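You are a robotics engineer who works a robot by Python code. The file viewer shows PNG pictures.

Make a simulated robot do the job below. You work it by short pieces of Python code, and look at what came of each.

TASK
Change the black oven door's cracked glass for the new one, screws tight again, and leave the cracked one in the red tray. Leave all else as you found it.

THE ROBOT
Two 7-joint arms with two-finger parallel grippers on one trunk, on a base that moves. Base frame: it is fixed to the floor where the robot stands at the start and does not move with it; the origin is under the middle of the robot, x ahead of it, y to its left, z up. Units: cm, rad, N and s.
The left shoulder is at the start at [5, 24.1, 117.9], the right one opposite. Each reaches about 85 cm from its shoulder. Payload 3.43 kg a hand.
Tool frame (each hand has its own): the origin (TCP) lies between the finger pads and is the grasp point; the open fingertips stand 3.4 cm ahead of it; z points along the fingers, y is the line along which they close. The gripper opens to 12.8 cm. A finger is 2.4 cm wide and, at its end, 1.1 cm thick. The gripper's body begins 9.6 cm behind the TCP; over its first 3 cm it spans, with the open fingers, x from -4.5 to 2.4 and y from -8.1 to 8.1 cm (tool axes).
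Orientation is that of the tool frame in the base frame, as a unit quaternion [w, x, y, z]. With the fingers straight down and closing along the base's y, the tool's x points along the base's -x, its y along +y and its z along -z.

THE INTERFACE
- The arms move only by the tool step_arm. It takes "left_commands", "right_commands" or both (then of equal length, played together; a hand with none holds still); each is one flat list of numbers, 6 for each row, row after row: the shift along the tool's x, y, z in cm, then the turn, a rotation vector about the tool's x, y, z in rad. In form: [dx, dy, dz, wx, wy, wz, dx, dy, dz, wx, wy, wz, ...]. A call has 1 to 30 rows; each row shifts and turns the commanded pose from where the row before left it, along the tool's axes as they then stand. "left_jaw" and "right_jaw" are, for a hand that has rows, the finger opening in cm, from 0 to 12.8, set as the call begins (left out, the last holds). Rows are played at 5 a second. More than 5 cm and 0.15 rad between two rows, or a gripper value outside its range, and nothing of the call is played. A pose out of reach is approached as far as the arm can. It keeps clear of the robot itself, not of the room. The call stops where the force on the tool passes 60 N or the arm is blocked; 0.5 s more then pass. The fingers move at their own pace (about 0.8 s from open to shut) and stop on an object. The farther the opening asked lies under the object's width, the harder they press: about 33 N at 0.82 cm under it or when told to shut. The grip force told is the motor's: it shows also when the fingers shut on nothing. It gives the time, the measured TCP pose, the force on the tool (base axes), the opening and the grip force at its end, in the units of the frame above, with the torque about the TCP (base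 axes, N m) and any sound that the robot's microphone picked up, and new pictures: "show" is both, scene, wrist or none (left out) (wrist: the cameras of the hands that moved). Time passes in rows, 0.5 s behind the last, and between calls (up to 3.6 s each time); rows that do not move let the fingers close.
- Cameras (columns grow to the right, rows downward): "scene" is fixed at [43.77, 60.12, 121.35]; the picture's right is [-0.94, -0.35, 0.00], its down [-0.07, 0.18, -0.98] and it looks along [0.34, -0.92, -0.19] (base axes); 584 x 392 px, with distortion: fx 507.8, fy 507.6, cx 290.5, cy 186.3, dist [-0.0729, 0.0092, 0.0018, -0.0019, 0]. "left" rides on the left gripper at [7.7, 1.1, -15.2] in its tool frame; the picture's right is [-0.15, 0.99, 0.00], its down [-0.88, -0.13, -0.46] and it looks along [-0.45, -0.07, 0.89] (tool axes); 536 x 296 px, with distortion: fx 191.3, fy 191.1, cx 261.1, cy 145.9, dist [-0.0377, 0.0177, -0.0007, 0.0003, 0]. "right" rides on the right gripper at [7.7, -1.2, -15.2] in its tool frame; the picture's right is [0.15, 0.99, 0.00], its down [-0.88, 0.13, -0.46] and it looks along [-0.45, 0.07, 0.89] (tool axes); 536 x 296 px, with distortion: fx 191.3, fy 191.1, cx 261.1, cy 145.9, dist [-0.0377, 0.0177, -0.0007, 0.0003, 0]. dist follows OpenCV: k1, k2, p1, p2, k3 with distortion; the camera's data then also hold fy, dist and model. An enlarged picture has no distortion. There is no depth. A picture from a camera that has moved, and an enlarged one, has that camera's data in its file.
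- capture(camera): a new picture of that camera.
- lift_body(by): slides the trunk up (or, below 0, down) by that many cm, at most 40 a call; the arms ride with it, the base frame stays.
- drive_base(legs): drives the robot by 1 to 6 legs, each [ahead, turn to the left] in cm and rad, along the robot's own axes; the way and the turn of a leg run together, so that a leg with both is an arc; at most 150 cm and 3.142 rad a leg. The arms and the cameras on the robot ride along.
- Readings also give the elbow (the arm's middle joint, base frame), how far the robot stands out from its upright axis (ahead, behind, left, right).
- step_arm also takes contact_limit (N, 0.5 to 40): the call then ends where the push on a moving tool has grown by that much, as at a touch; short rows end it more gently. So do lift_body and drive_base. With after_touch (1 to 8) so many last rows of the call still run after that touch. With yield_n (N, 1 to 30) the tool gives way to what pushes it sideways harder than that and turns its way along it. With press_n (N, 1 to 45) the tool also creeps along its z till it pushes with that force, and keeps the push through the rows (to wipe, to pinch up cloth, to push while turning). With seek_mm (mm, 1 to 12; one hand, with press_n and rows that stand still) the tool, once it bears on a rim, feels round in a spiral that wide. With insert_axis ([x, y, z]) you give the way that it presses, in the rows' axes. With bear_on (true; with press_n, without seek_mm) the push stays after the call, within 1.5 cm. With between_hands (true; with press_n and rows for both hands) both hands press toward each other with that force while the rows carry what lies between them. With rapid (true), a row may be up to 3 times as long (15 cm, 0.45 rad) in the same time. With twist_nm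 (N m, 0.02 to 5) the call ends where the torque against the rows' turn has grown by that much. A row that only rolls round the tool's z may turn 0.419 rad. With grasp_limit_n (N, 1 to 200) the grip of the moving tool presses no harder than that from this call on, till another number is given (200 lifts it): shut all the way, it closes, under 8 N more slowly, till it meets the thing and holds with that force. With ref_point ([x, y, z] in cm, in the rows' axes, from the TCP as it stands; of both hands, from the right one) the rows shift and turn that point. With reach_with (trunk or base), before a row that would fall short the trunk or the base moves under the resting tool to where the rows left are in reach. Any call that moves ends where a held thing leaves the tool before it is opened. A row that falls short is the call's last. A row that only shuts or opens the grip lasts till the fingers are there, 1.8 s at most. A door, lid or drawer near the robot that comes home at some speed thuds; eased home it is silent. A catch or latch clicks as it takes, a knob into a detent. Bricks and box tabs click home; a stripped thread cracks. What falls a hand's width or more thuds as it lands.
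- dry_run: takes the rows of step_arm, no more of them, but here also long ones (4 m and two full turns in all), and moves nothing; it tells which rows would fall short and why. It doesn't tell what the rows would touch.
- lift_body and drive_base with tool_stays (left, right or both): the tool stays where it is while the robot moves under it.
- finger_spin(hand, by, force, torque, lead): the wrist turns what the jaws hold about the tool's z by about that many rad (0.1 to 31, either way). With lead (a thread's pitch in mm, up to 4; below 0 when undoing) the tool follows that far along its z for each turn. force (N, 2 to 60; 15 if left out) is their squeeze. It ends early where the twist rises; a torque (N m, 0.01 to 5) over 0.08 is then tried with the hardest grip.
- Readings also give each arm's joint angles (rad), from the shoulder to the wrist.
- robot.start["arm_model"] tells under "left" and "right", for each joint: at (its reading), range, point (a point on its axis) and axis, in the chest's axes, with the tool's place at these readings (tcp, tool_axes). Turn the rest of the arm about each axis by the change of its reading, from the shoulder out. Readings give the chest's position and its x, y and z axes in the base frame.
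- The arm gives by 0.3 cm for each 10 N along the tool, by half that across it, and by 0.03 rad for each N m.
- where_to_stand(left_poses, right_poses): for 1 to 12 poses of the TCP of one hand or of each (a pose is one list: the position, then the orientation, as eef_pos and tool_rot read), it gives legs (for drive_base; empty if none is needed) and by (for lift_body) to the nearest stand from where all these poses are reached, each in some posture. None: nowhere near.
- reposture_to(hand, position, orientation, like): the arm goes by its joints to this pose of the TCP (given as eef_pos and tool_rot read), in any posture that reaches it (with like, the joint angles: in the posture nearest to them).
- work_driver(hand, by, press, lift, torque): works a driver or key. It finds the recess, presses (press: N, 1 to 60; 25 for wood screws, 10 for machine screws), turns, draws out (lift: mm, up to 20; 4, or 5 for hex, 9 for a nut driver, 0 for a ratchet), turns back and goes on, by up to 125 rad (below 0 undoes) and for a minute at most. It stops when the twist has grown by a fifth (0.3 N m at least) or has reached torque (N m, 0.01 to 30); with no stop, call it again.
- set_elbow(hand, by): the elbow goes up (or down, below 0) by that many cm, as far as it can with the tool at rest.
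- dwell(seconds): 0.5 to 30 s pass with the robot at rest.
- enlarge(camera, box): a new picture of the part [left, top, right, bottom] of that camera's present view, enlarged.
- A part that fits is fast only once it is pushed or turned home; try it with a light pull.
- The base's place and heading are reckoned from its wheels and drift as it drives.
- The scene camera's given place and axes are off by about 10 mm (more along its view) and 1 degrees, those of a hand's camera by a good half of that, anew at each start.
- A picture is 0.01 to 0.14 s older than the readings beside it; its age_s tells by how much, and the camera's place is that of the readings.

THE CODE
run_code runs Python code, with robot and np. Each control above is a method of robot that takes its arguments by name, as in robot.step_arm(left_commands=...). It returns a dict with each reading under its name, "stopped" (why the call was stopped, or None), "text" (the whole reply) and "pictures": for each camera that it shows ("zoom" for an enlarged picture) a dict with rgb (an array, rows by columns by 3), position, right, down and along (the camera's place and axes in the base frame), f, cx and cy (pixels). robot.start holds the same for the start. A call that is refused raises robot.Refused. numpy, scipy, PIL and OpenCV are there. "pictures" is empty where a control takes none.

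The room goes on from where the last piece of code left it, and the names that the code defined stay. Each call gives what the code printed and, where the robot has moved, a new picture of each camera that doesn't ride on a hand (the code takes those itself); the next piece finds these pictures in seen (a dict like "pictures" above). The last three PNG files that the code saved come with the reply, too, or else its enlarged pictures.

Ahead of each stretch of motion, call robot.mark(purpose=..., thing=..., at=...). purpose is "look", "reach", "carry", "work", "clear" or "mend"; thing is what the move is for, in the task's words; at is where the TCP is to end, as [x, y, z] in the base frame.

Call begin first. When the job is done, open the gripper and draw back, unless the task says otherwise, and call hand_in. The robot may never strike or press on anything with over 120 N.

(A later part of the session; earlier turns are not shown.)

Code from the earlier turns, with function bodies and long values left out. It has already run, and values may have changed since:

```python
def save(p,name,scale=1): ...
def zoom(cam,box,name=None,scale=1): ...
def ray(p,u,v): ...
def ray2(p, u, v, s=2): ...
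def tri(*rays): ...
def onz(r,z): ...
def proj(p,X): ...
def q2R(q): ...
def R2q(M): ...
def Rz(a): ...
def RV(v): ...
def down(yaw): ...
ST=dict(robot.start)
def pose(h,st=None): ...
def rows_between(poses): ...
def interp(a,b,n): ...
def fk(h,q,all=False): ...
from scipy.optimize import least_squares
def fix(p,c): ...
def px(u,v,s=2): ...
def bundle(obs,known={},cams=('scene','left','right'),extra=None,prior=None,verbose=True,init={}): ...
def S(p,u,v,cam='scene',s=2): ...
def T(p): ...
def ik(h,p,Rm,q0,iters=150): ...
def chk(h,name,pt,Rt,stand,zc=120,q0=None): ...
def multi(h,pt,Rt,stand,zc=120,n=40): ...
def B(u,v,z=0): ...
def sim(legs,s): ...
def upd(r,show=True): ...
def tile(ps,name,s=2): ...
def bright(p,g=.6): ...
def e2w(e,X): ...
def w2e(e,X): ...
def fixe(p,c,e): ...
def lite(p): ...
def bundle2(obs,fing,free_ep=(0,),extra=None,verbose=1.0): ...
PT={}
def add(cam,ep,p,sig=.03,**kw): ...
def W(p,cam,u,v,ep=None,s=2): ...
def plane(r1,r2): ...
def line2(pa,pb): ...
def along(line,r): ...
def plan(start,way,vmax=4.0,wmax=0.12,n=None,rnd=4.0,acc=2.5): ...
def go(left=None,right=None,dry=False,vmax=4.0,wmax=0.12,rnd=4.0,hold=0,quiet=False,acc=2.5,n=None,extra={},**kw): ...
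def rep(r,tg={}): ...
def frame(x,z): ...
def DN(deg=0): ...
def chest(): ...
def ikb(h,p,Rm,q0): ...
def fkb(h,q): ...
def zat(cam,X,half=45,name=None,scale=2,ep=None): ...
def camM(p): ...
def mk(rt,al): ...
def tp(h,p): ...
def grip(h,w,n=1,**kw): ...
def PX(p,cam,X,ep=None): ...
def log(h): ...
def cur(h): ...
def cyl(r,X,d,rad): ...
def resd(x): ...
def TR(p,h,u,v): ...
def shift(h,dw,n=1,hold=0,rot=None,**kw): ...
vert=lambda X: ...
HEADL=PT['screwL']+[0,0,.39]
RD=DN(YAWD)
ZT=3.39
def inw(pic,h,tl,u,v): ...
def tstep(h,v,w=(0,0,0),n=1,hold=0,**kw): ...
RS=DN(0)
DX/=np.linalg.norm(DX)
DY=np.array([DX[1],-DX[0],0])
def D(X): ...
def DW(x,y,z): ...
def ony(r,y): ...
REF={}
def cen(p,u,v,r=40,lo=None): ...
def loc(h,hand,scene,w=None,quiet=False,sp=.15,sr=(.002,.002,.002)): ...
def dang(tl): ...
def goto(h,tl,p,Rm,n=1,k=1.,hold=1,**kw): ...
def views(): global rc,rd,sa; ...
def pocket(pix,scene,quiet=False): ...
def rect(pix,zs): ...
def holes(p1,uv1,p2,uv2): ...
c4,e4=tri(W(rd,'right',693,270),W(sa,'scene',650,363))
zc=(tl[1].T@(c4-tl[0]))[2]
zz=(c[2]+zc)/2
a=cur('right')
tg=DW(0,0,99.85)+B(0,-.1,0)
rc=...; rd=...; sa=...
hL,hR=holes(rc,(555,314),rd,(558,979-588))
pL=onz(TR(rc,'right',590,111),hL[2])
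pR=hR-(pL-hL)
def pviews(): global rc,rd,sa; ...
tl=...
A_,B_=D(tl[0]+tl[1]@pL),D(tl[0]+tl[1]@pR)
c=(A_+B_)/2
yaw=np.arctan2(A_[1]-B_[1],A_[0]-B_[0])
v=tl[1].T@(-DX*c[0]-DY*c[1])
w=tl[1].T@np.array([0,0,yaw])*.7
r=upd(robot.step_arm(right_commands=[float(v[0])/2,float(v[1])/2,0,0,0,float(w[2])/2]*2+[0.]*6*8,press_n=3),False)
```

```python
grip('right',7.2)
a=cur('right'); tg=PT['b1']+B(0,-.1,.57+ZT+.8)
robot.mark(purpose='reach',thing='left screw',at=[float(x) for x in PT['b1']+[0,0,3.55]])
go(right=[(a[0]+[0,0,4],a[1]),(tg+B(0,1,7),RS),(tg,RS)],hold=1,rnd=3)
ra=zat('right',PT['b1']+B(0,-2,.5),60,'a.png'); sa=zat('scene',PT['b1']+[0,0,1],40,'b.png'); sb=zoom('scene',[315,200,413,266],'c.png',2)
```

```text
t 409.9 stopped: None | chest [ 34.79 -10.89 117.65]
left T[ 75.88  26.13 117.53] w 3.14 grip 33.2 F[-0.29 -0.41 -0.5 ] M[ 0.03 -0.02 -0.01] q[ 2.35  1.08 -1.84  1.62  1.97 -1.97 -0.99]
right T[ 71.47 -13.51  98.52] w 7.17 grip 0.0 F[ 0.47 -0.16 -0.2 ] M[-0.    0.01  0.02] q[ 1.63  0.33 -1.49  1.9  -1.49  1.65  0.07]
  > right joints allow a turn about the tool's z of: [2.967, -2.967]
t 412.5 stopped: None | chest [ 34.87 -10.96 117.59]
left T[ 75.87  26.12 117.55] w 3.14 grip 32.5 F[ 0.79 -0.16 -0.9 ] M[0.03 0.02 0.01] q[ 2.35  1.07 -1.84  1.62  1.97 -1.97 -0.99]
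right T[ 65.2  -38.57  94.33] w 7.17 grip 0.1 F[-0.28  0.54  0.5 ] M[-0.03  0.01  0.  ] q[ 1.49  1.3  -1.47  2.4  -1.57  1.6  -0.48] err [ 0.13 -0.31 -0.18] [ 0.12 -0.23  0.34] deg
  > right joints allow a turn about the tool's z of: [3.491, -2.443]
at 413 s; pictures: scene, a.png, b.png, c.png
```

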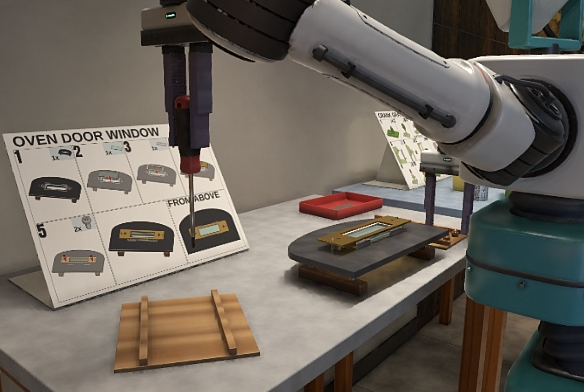

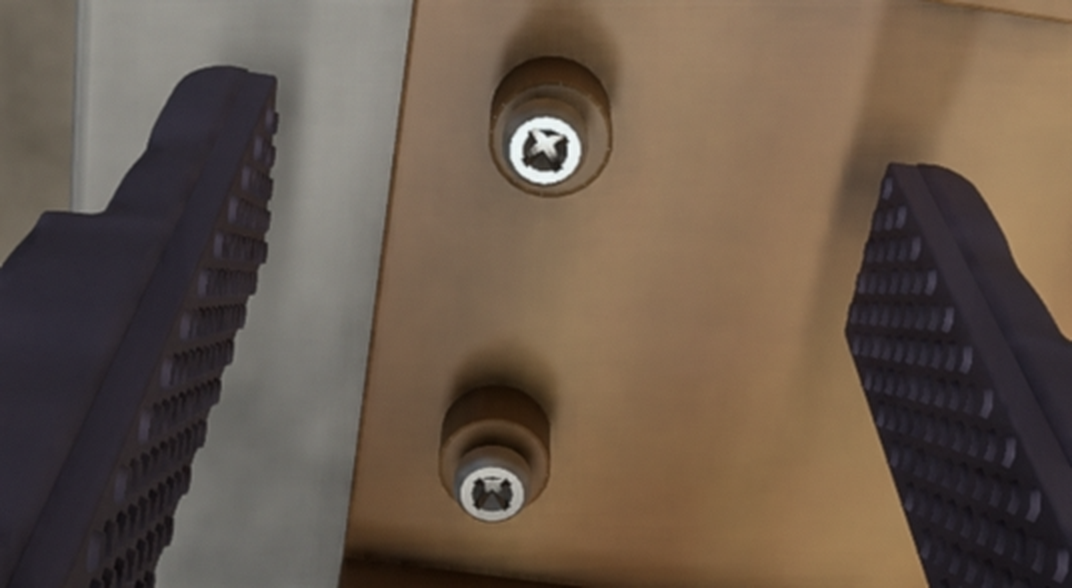

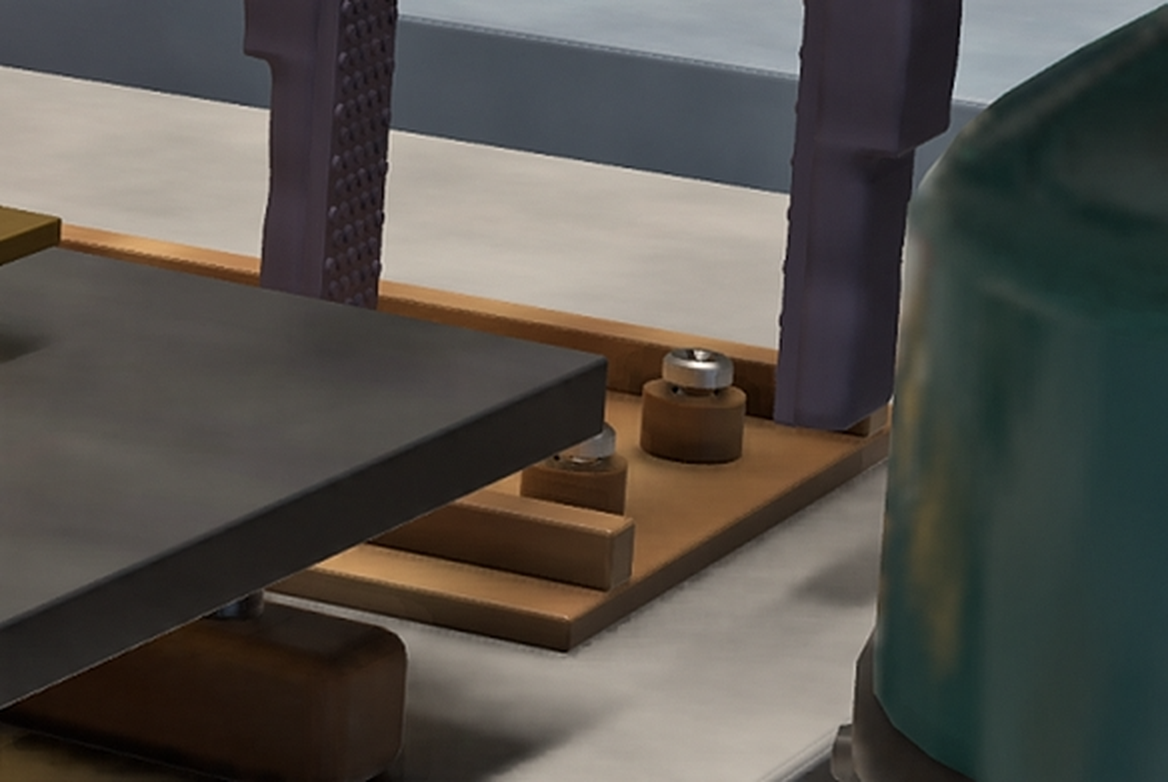

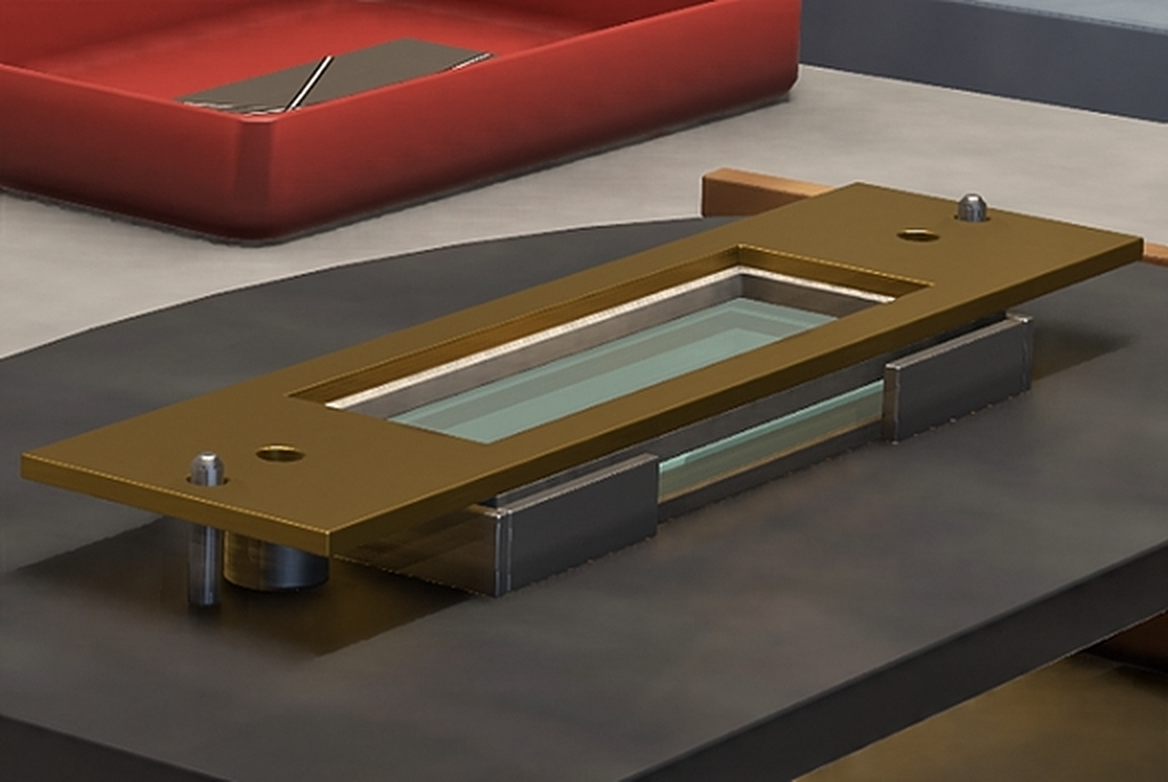

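```python
H2,e=tri(W(ra,'right',492,494),W(sa,'scene',699,355)); print(T(H2),e)
H2=along(vert(H2),W(sa,'scene',699,355))[0]; o_,d_=W(sa,'scene',699,355); H2=o_+d_*((H2-o_)@d_)
tl=loc('right',[(ra,H2,(492,494))],[(sa,(1,-1),(773,420))]); zz=(tl[1].T@(H2-tl[0]))[2]
ht=onz(TR(ra,'right',545,150),zz); H1=tl[0]+tl[1]@ht; print(T(H1),T(H2),ht)
tstep('right',[ht[0]*.85,ht[1]*.85,ht[2]-3.0],n=2,hold=1,right_jaw=2.0)
ra=zat('right',PT['b1']+B(0,-2,.5),60,'a.png'); sa=zat('scene',PT['b1']+[0,0,1],40,'b.png')
```

```text
[ 64.97 -43.25  90.31] [0.07 0.07]
loc shift [0.12 0.06 0.08] [ 0.01 -0.    0.03] res mm 0.1172654807056454
[ 64.98 -38.1   90.3 ] [ 65.03 -43.23  90.29] [ 0.37 -0.38  4.21]
t 413.6 stopped: None | chest [ 34.87 -10.95 117.59]
left T[ 75.88  26.13 117.53] w 3.14 grip 32.7 F[ 0.03 -0.1  -1.3 ] M[ 0.05  0.02 -0.01] q[ 2.35  1.07 -1.84  1.62  1.97 -1.97 -0.99]
right T[ 64.82 -38.11  93.11] w 5.06 grip 0.0 F[ 0.16 -0.16  0.1 ] M[-0.01  0.03  0.04] q[ 1.46  1.29 -1.49  2.42 -1.61  1.58 -0.45]
  > right joints allow a turn about the tool's z of: [3.316, -2.443]
at 414 s; pictures: scene, a.png, b.png
```

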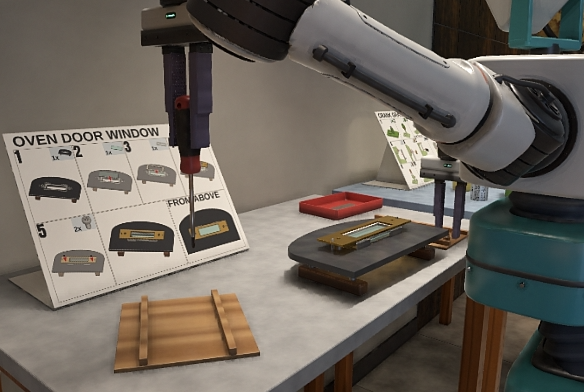

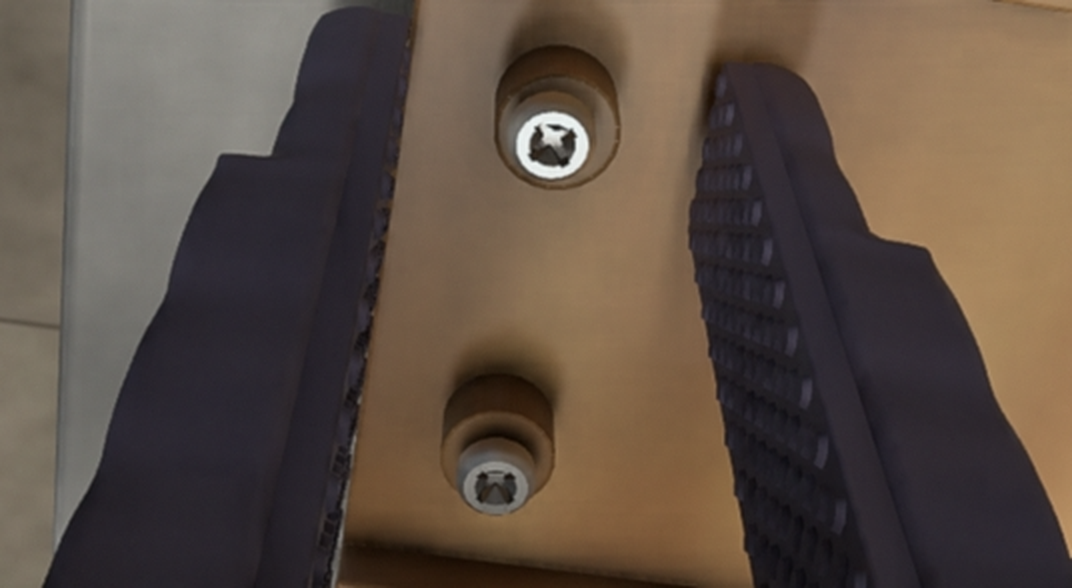

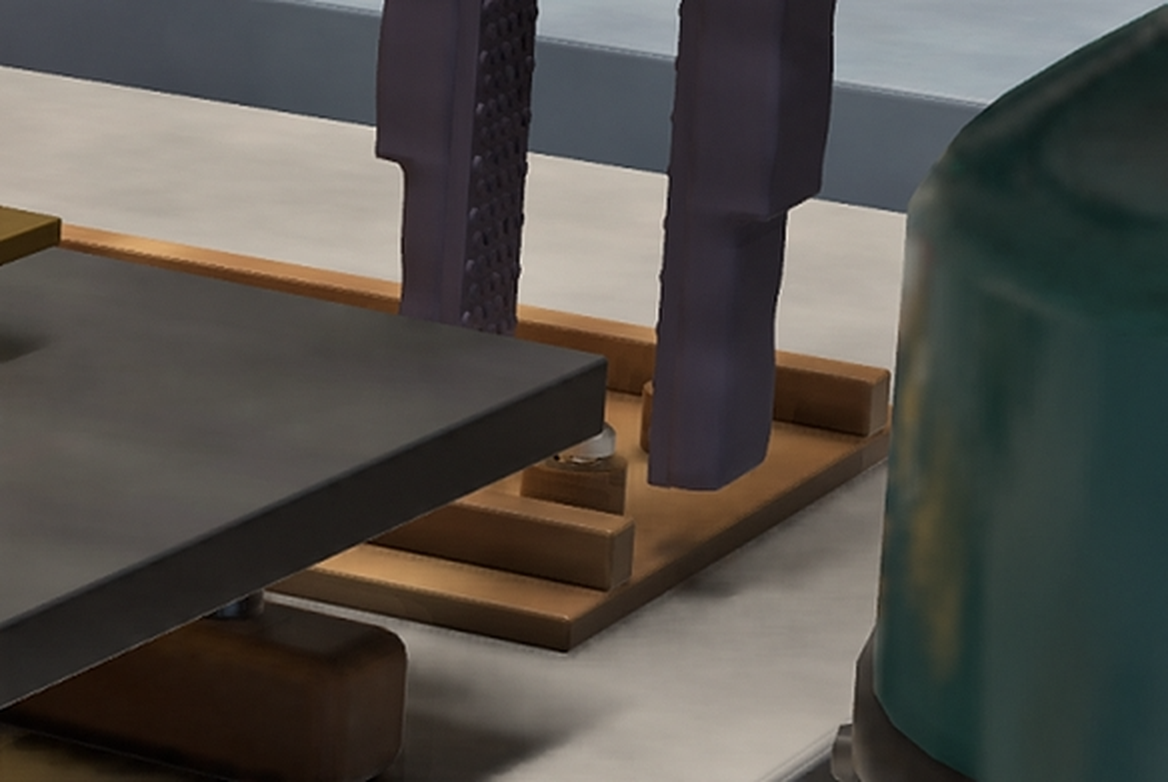

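```python
ra=zat('right',PT['b1']+B(0,-1,.5),45,'a.png'); sa=zat('scene',PT['b1']+[0,0,1],40,'b.png')
```

```text
at 414 s; pictures: a.png, b.png
```

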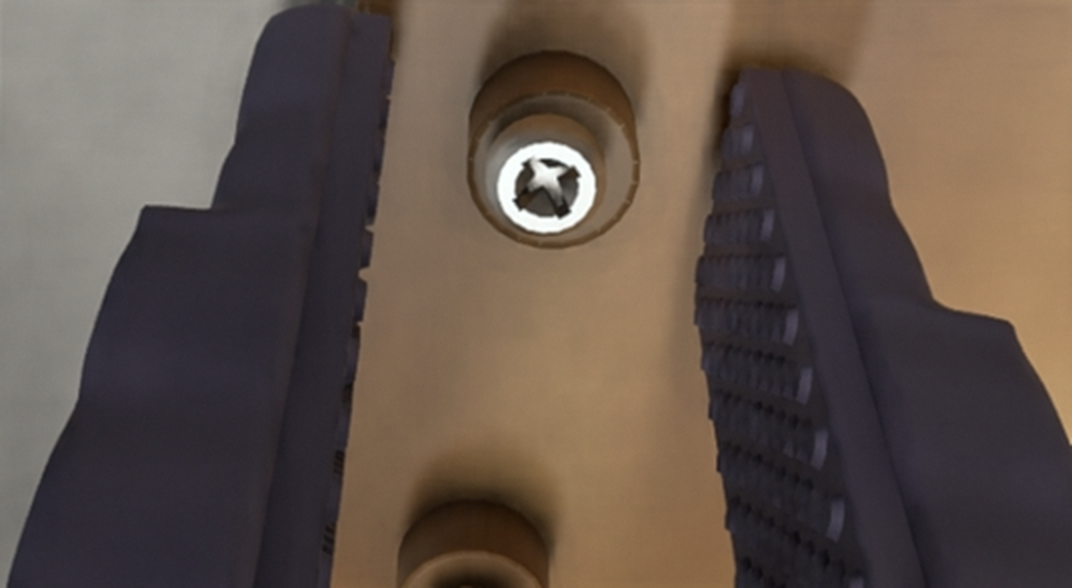

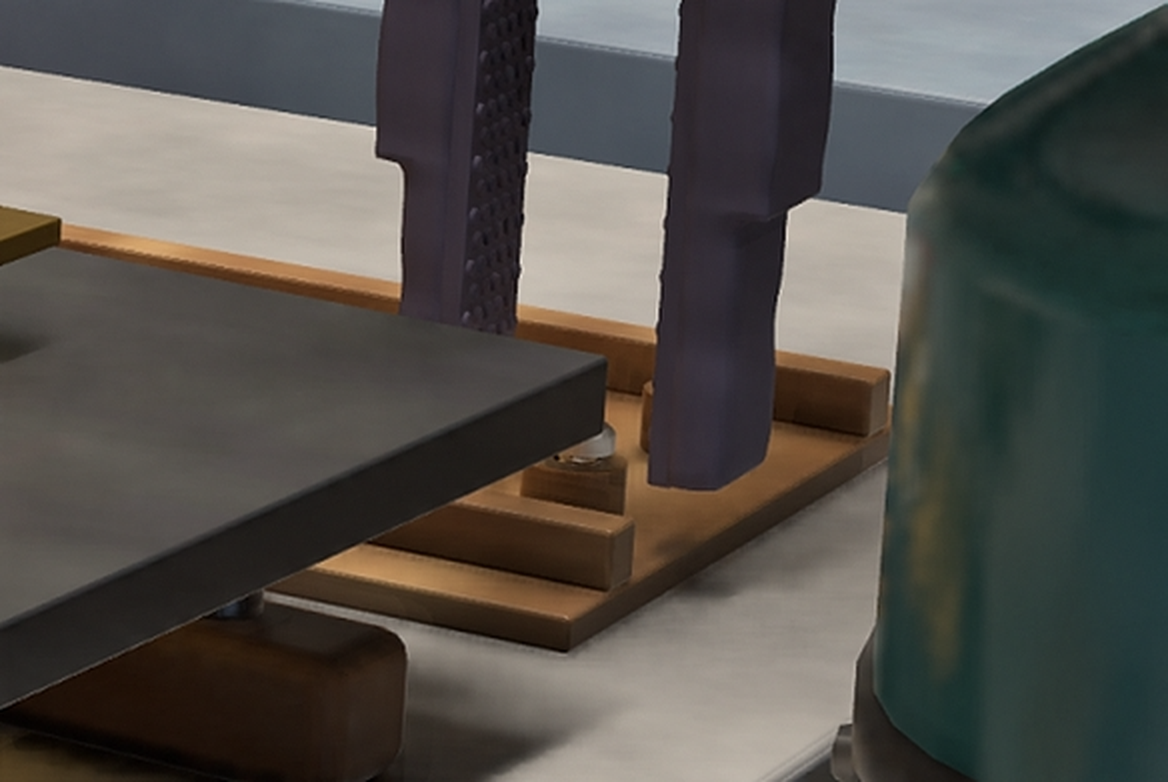

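```python
f1,f2=onz(TR(ra,'right',391,14),3.39),onz(TR(ra,'right',741,68),3.39); wv=f2[1]-f1[1]-.15; print(wv)
tl=loc('right',[(ra,H1,(547,187))],[(sa,(1,-1),(647,483))],w=wv); ht=tl[1].T@(H1-tl[0]); print(ht)
```

```text
2.9593915513563918
loc shift [0.07 0.   0.08] [0.   0.   0.01] res mm 0.13564095134045812
[-0.06  0.01  2.97]
at 414 s; pictures: none, as the robot has not moved
```

```python
grip('right',0,n=2,grasp_limit_n=18)
a=cur('right'); tg=np.r_[REF['bossL'][:2],100.75]+B(0,-.1,0)
robot.mark(purpose='carry',thing='left screw',at=[float(x) for x in np.r_[REF['bossL'][:2],99.4]])
if .8<ST['right_width']<1.1:
    go(right=[(a[0]+[0,0,5],a[1]),(B(66.5,-33,102.5),RD),(tg+B(0,-2,2),RD),(tg,RD)],hold=1,rnd=2.5)
    ra=zat('right',HEADL+B(0,.4,0),45,'a.png'); sa=zat('scene',HEADL+[0,0,.6],40,'b.png')
```

```text
t 415.4 stopped: None | chest [ 34.87 -10.95 117.59]
left T[ 75.88  26.13 117.53] w 3.14 grip 33.5 F[ 1.23  0.09 -0.9 ] M[-0.02  0.03 -0.05] q[ 2.35  1.07 -1.84  1.62  1.97 -1.97 -0.99]
right T[ 64.84 -38.1   93.12] w 0.98 grip 18.8 F[ 0.15 -0.79 -0.4 ] M[ 0.01 -0.01 -0.02] q[ 1.46  1.29 -1.49  2.42 -1.61  1.58 -0.45]
  > right joints allow a turn about the tool's z of: [3.316, -2.443]
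t 418.3 stopped: None | chest [ 34.83 -10.96 117.67]
left T[ 75.87  26.11 117.54] w 3.14 grip 32.5 F[ 0.    0.63 -0.3 ] M[0.01 0.03 0.04] q[ 2.35  1.08 -1.84  1.62  1.97 -1.97 -0.99]
right T[ 72.03  -4.3  100.82] w 0.98 grip 18.8 F[-0.67 -0.53  0.4 ] M[0.02 0.03 0.  ] q[ 1.67  0.03 -1.46  1.62 -1.46  1.67  0.08] err [-0.05  0.07  0.07] [0.07 0.09 0.22] deg
  > right joints allow a turn about the tool's z of: [2.967, -2.967]
at 418 s; pictures: scene, a.png, b.png
```

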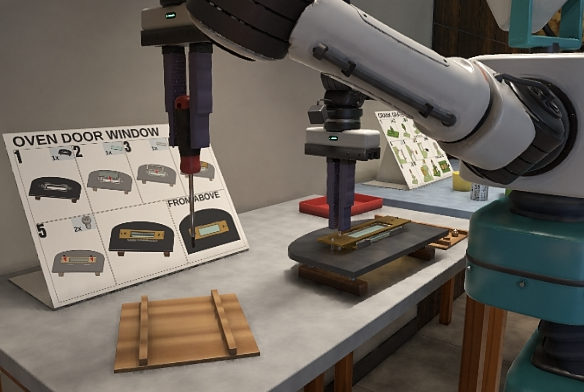

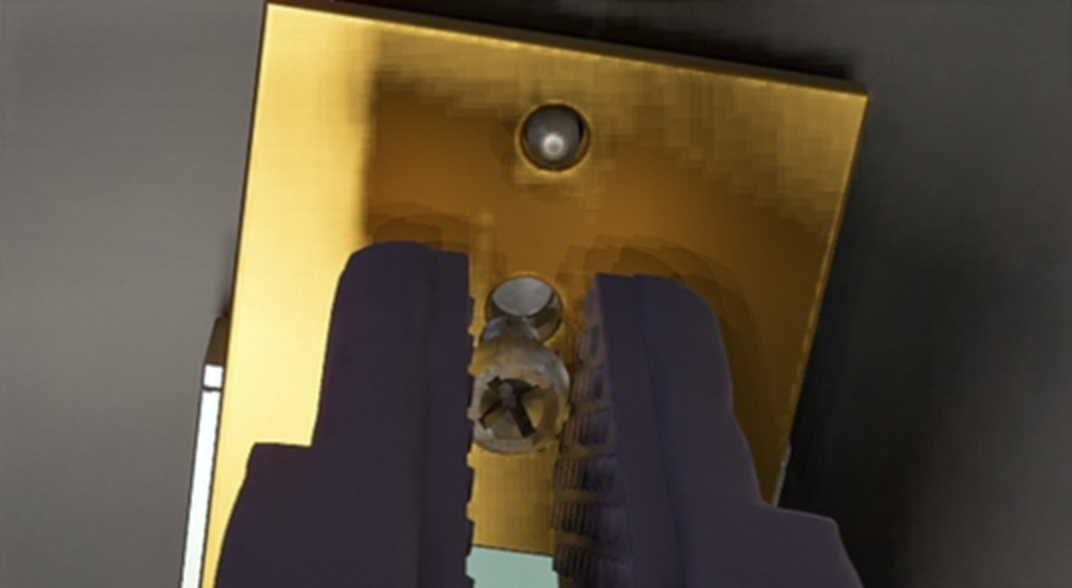

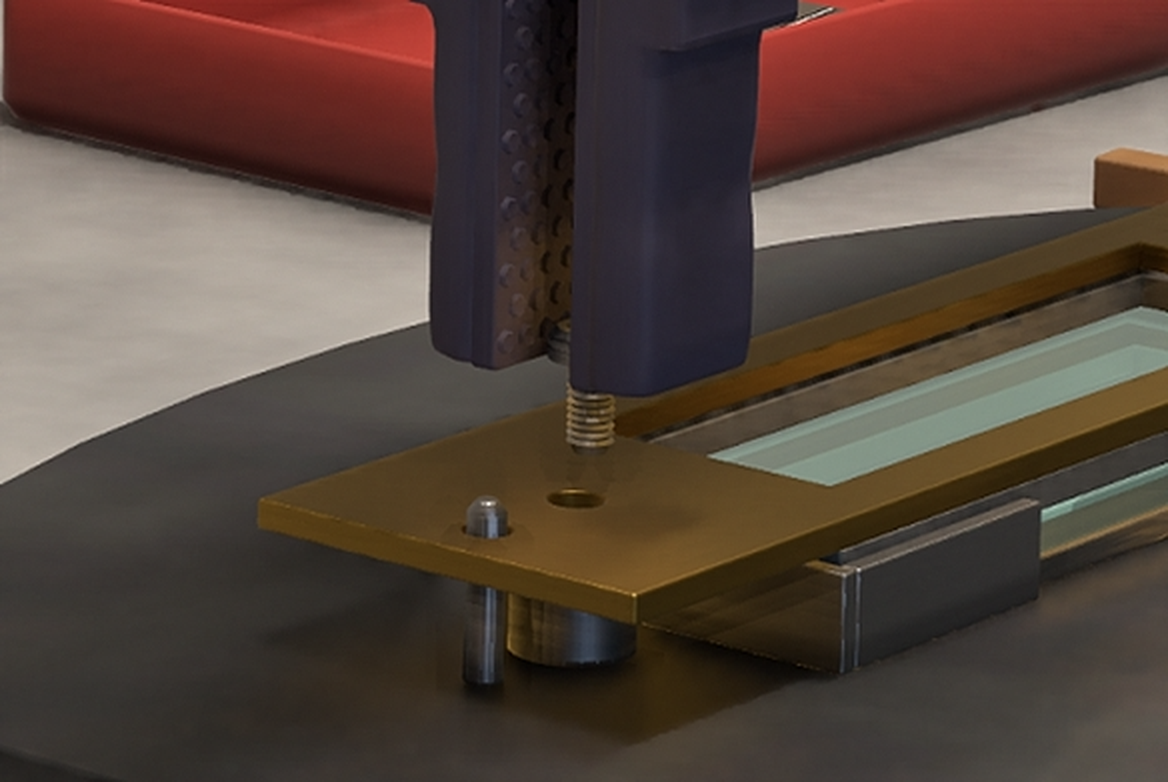

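```python
import inspect
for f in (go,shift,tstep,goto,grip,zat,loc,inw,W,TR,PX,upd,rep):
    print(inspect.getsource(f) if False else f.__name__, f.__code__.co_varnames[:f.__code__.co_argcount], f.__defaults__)
print(cur('right'))
ra=zat('right',PT['screwL']+np.array([0,0,0.3]),25,'a.png')
sa=zat('scene',PT['screwL']+np.array([0,0,1]),25,'b.png')
```

```text
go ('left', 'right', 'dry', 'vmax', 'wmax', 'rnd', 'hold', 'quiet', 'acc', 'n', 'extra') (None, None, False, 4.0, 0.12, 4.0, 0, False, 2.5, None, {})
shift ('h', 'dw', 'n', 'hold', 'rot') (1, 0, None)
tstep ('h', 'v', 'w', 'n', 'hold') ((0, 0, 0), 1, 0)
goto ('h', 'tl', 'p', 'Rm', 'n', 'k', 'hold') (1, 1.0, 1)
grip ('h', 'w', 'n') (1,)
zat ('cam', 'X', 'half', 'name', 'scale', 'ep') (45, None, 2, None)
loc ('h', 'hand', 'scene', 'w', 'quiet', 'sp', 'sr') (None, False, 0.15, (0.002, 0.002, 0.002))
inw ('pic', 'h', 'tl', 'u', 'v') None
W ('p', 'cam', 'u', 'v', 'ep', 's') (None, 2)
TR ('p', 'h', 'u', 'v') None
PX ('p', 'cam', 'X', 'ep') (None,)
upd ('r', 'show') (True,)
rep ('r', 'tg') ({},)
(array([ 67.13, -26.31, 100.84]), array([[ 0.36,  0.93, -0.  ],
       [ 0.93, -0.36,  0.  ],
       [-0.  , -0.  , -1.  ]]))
at 418 s; pictures: a.png, b.png
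```

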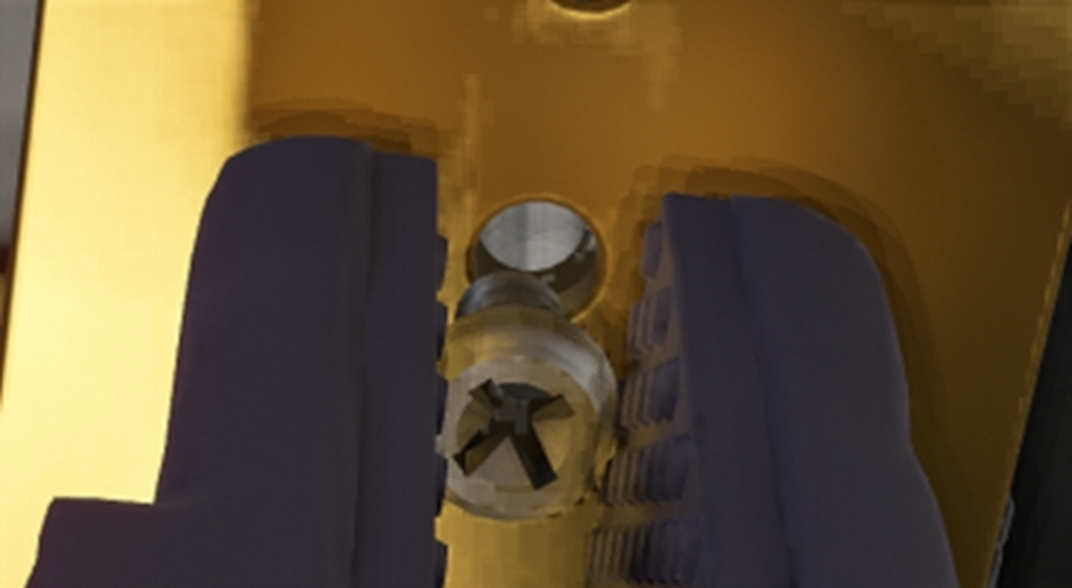

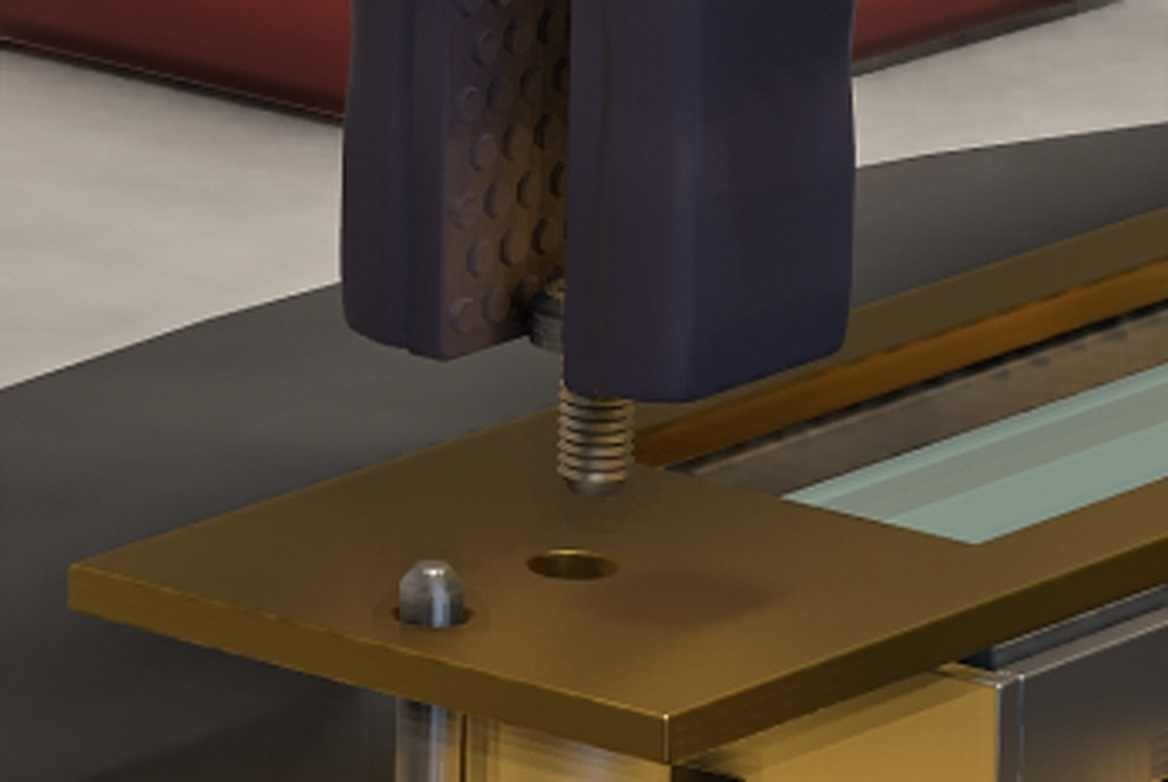

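```python
def rel(picsA, X0):
    # picsA: [(pic,cam,uv_ref,uv_obj)], X0 ref world point: returns obj - ref
    A=[];b=[]
    for pic,cam,ur,uo in picsA:
        o,d=W(pic,cam,*ur); o2,d2=W(pic,cam,*uo)
        s=(X0-o)@d; off=X0-(o+s*d)
        o2=o2+off
        M=np.eye(3)-np.outer(d2,d2); A.append(M); b.append(M@o2)
    A=np.vstack(A);b=np.hstack(b)
    X=np.linalg.lstsq(A,b,rcond=None)[0]
    return X-X0, np.abs(A@X-b).max()
X0=PT['screwL'].copy(); X0[2]=95.67
d,res=rel([(ra,'right',(537,262),(509,318)),(sa,'scene',(574,564),(596,486))],X0)
p,Rm=cur('right')
print(d,res,Rm.T@d)
```

```text
[-0.16 -0.02  0.64] 0.007140004144567058 [-0.08 -0.14 -0.64]
at 418 s; pictures: none, as the robot has not moved
```

```python
p,Rm=cur('right')
robot.mark(purpose="carry",thing="screw",at=[float(x) for x in p+np.array([0.15,0.02,-1.45])])
r=tstep('right',(0.07,0.13,0.42),n=2,hold=1)
ra=zat('right',PT['screwL']+np.array([0,0,0.3]),25,'a.png')
sa=zat('scene',PT['screwL']+np.array([0,0,1]),25,'b.png')
```

```text
t 418.9 stopped: None | chest [ 34.84 -10.96 117.67]
left T[ 75.88  26.13 117.53] w 3.14 grip 32.6 F[ 0.1   0.35 -1.6 ] M[0. 0. 0.] q[ 2.35  1.08 -1.84  1.62  1.97 -1.97 -0.99]
right T[ 72.16  -4.4  100.37] w 0.98 grip 18.9 F[ 0.63 -0.   -0.2 ] M[-0.02 -0.01  0.03] q[ 1.67  0.04 -1.47  1.61 -1.47  1.67  0.07]
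  > right joints allow a turn about the tool's z of: [2.967, -2.967]
at 419 s; pictures: scene, a.png, b.png
```

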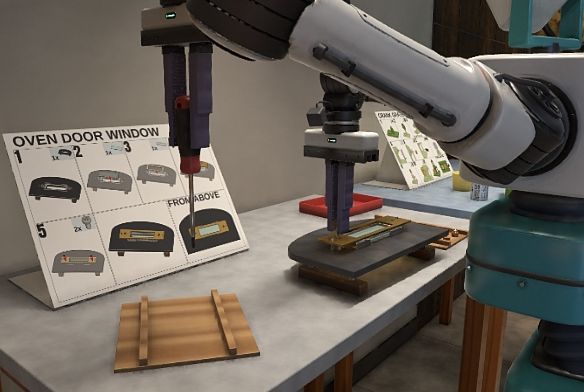

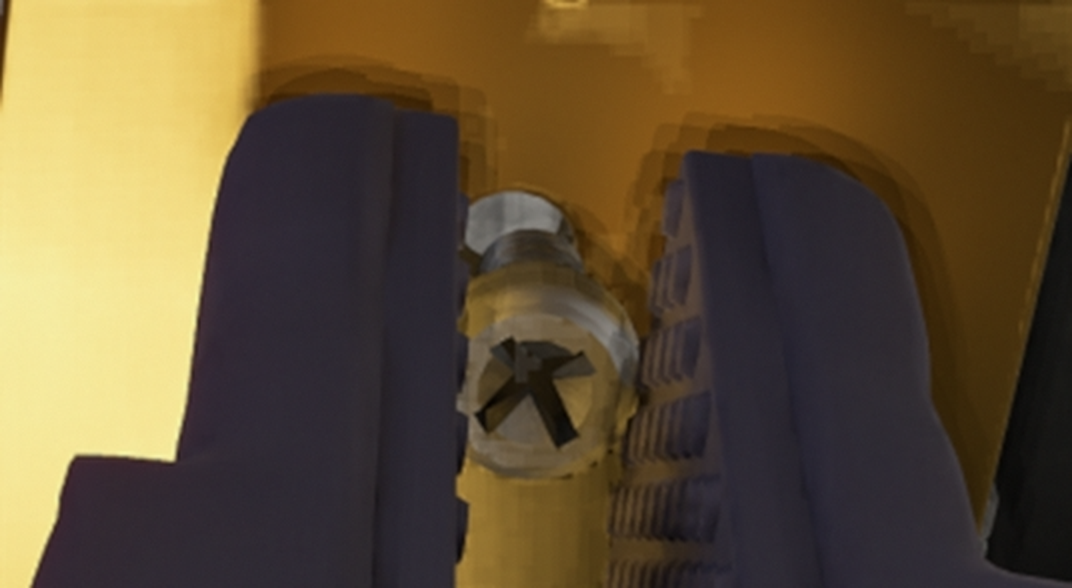

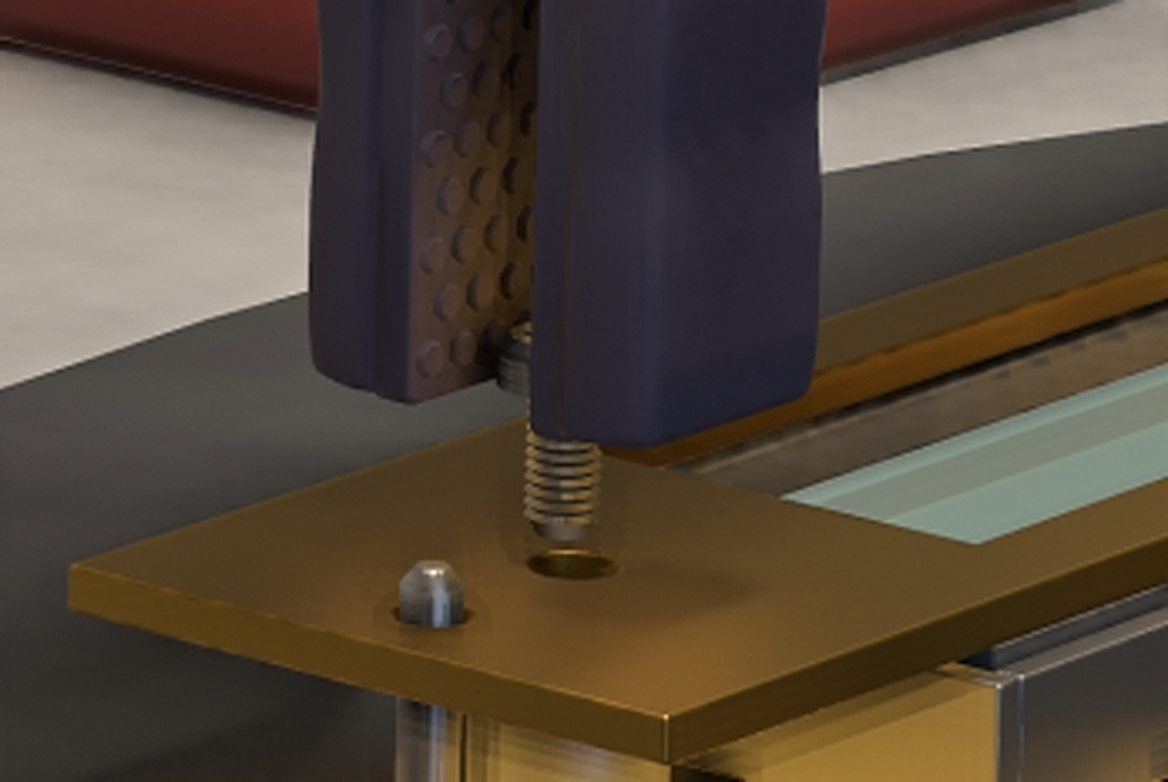

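```python
d,res=rel([(ra,'right',(511,252),(531,277)),(sa,'scene',(574,564),(562,532))],X0)
p,Rm=cur('right')
print(d,res,Rm.T@d)
```

```text
[ 0.11 -0.07  0.23] 0.013436099080124109 [-0.02  0.12 -0.23]
at 419 s; pictures: none, as the robot has not moved
```

```python
r=tstep('right',(0.015,-0.09,0.1),n=1,hold=1)
ra=zat('right',PT['screwL']+np.array([0,0,0.3]),25,'a.png')
sa=zat('scene',PT['screwL']+np.array([0,0,1]),25,'b.png')
```

```text
t 419.4 stopped: None | chest [ 34.83 -10.96 117.67]
left T[ 75.87  26.12 117.53] w 3.14 grip 32.6 F[ 0.09 -0.6  -0.5 ] M[0.   0.03 0.01] q[ 2.35  1.08 -1.84  1.62  1.97 -1.97 -0.99]
right T[ 72.19  -4.23 100.27] w 0.98 grip 18.8 F[ 0.06 -0.51  0.  ] M[-0.01 -0.   -0.02] q[ 1.67  0.04 -1.47  1.62 -1.47  1.67  0.07]
  > right joints allow a turn about the tool's z of: [2.967, -2.967]
at 419 s; pictures: scene, a.png, b.png
```

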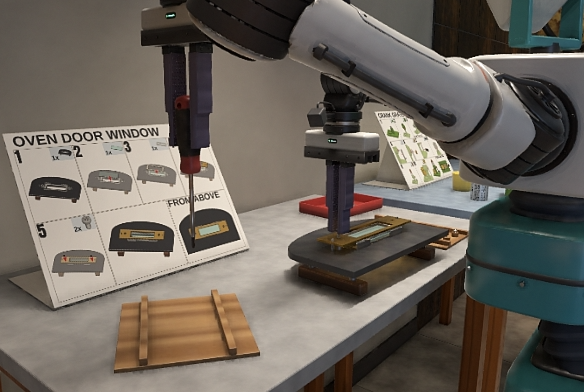

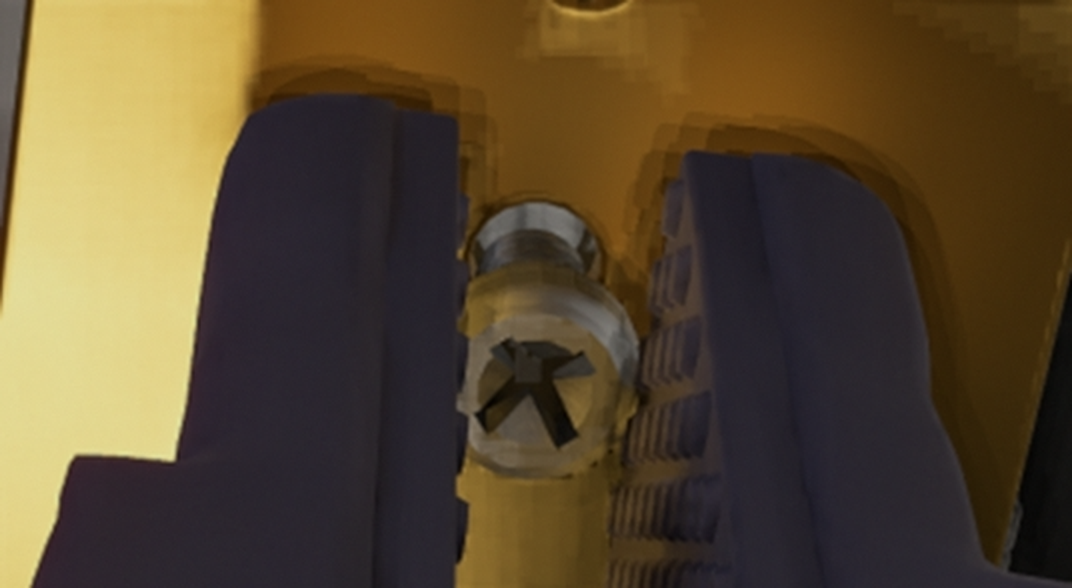

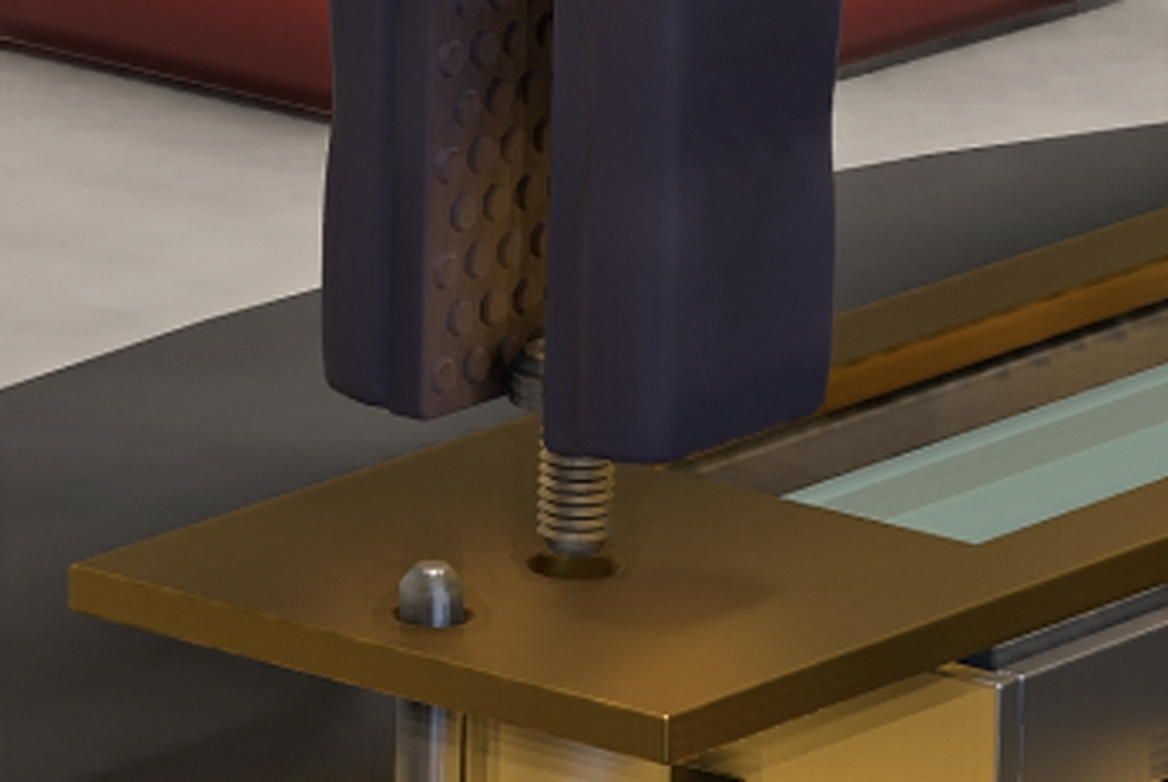

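```python
r=tstep('right',(0,0,1.02),n=8,hold=0,contact_limit=3.5)
ra=zat('right',PT['screwL']+np.array([0,0,0.3]),25,'a.png')
sa=zat('scene',PT['screwL']+np.array([0,0,1]),25,'b.png')
```

```text
t 421.3 stopped: None | chest [ 34.83 -10.96 117.67]
left T[ 75.88  26.12 117.53] w 3.14 grip 32.7 F[-0.32  0.   -1.1 ] M[-0.   -0.02  0.03] q[ 2.35  1.08 -1.84  1.62  1.97 -1.97 -0.99]
right T[72.   -4.33 99.28] w 0.98 grip 19.0 F[ 0.47 -0.16 -0.9 ] M[-0.   -0.03  0.  ] q[ 1.65  0.04 -1.49  1.62 -1.49  1.65  0.08]
  > right joints allow a turn about the tool's z of: [2.967, -2.967]
at 421 s; pictures: scene, a.png, b.png
```

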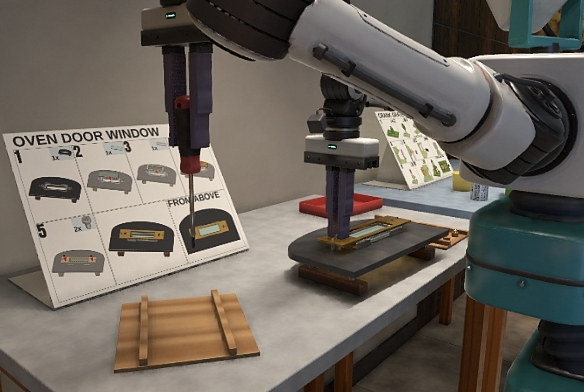

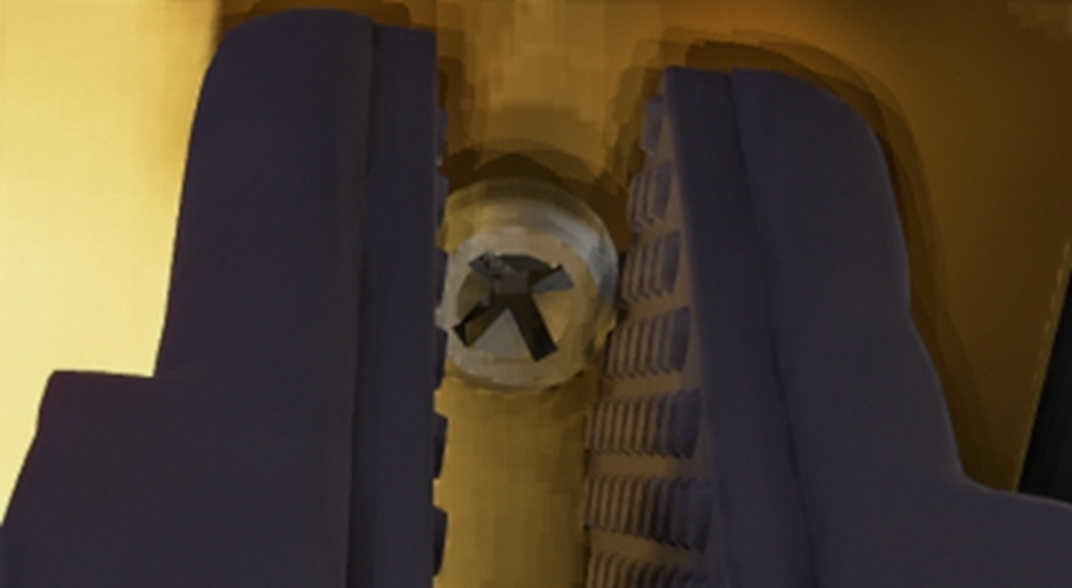

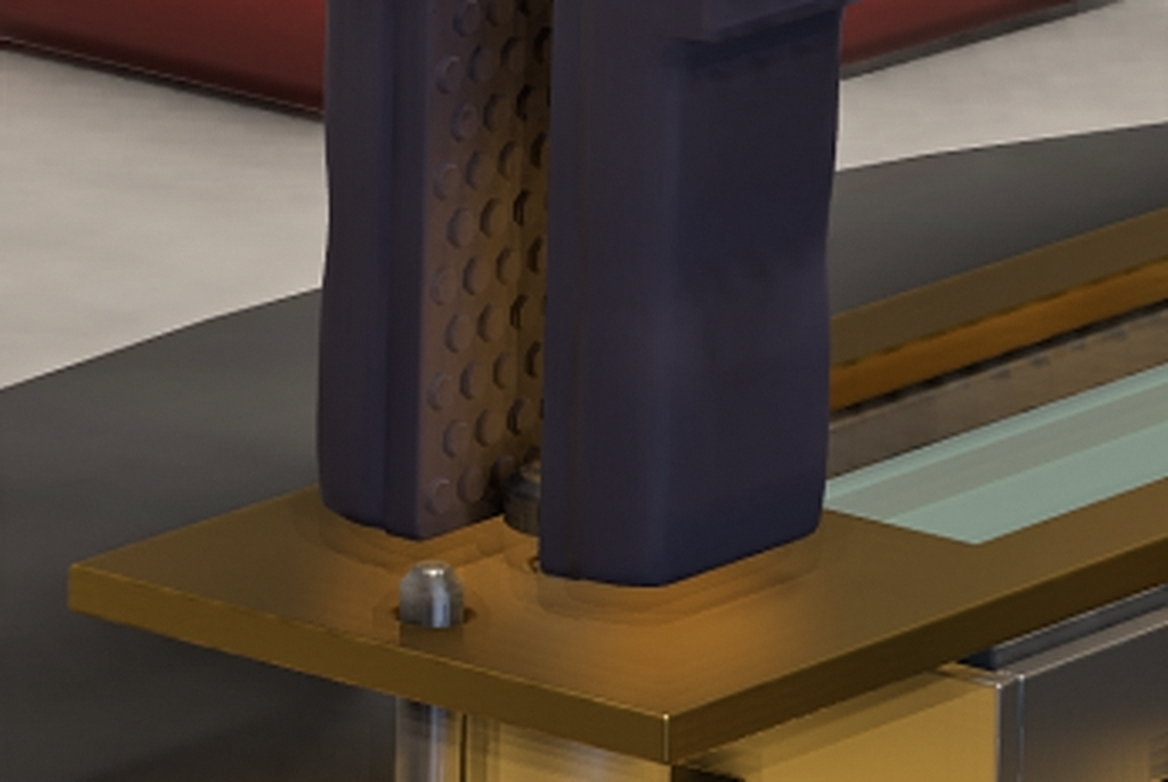

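```python
r=tstep('right',(0,0,0.2),n=4,hold=0,contact_limit=2.5)
ra=zat('right',PT['screwL']+np.array([0,0,0.3]),25,'a.png')
sa=zat('scene',PT['screwL']+np.array([0,0,1]),40,'b.png')
```

```text
t 422.2 stopped: stopped in row 2 (right hand): the force on the tool changed by as much as was asked; the commanded pose now lies on the row's line, as far along as the tool got | chest [ 34.83 -10.96 117.67]
left T[ 75.87  26.12 117.53] w 3.14 grip 33.0 F[ 0.38 -0.19  0.5 ] M[-0.    0.01 -0.02] q[ 2.35  1.08 -1.84  1.62  1.97 -1.97 -0.99]
right T[72.   -4.33 99.28] w 0.98 grip 19.3 F[0.19 0.06 0.4 ] M[ 0.01 -0.03 -0.02] q[ 1.65  0.04 -1.49  1.62 -1.49  1.65  0.08]
  > right joints allow a turn about the tool's z of: [2.967, -2.967]
  > stopped in row 2 (right hand): the force on the tool changed by as much as was asked; the commanded pose now lies on the row's line, as far along as the tool got
at 422 s; pictures: scene, a.png, b.png
```

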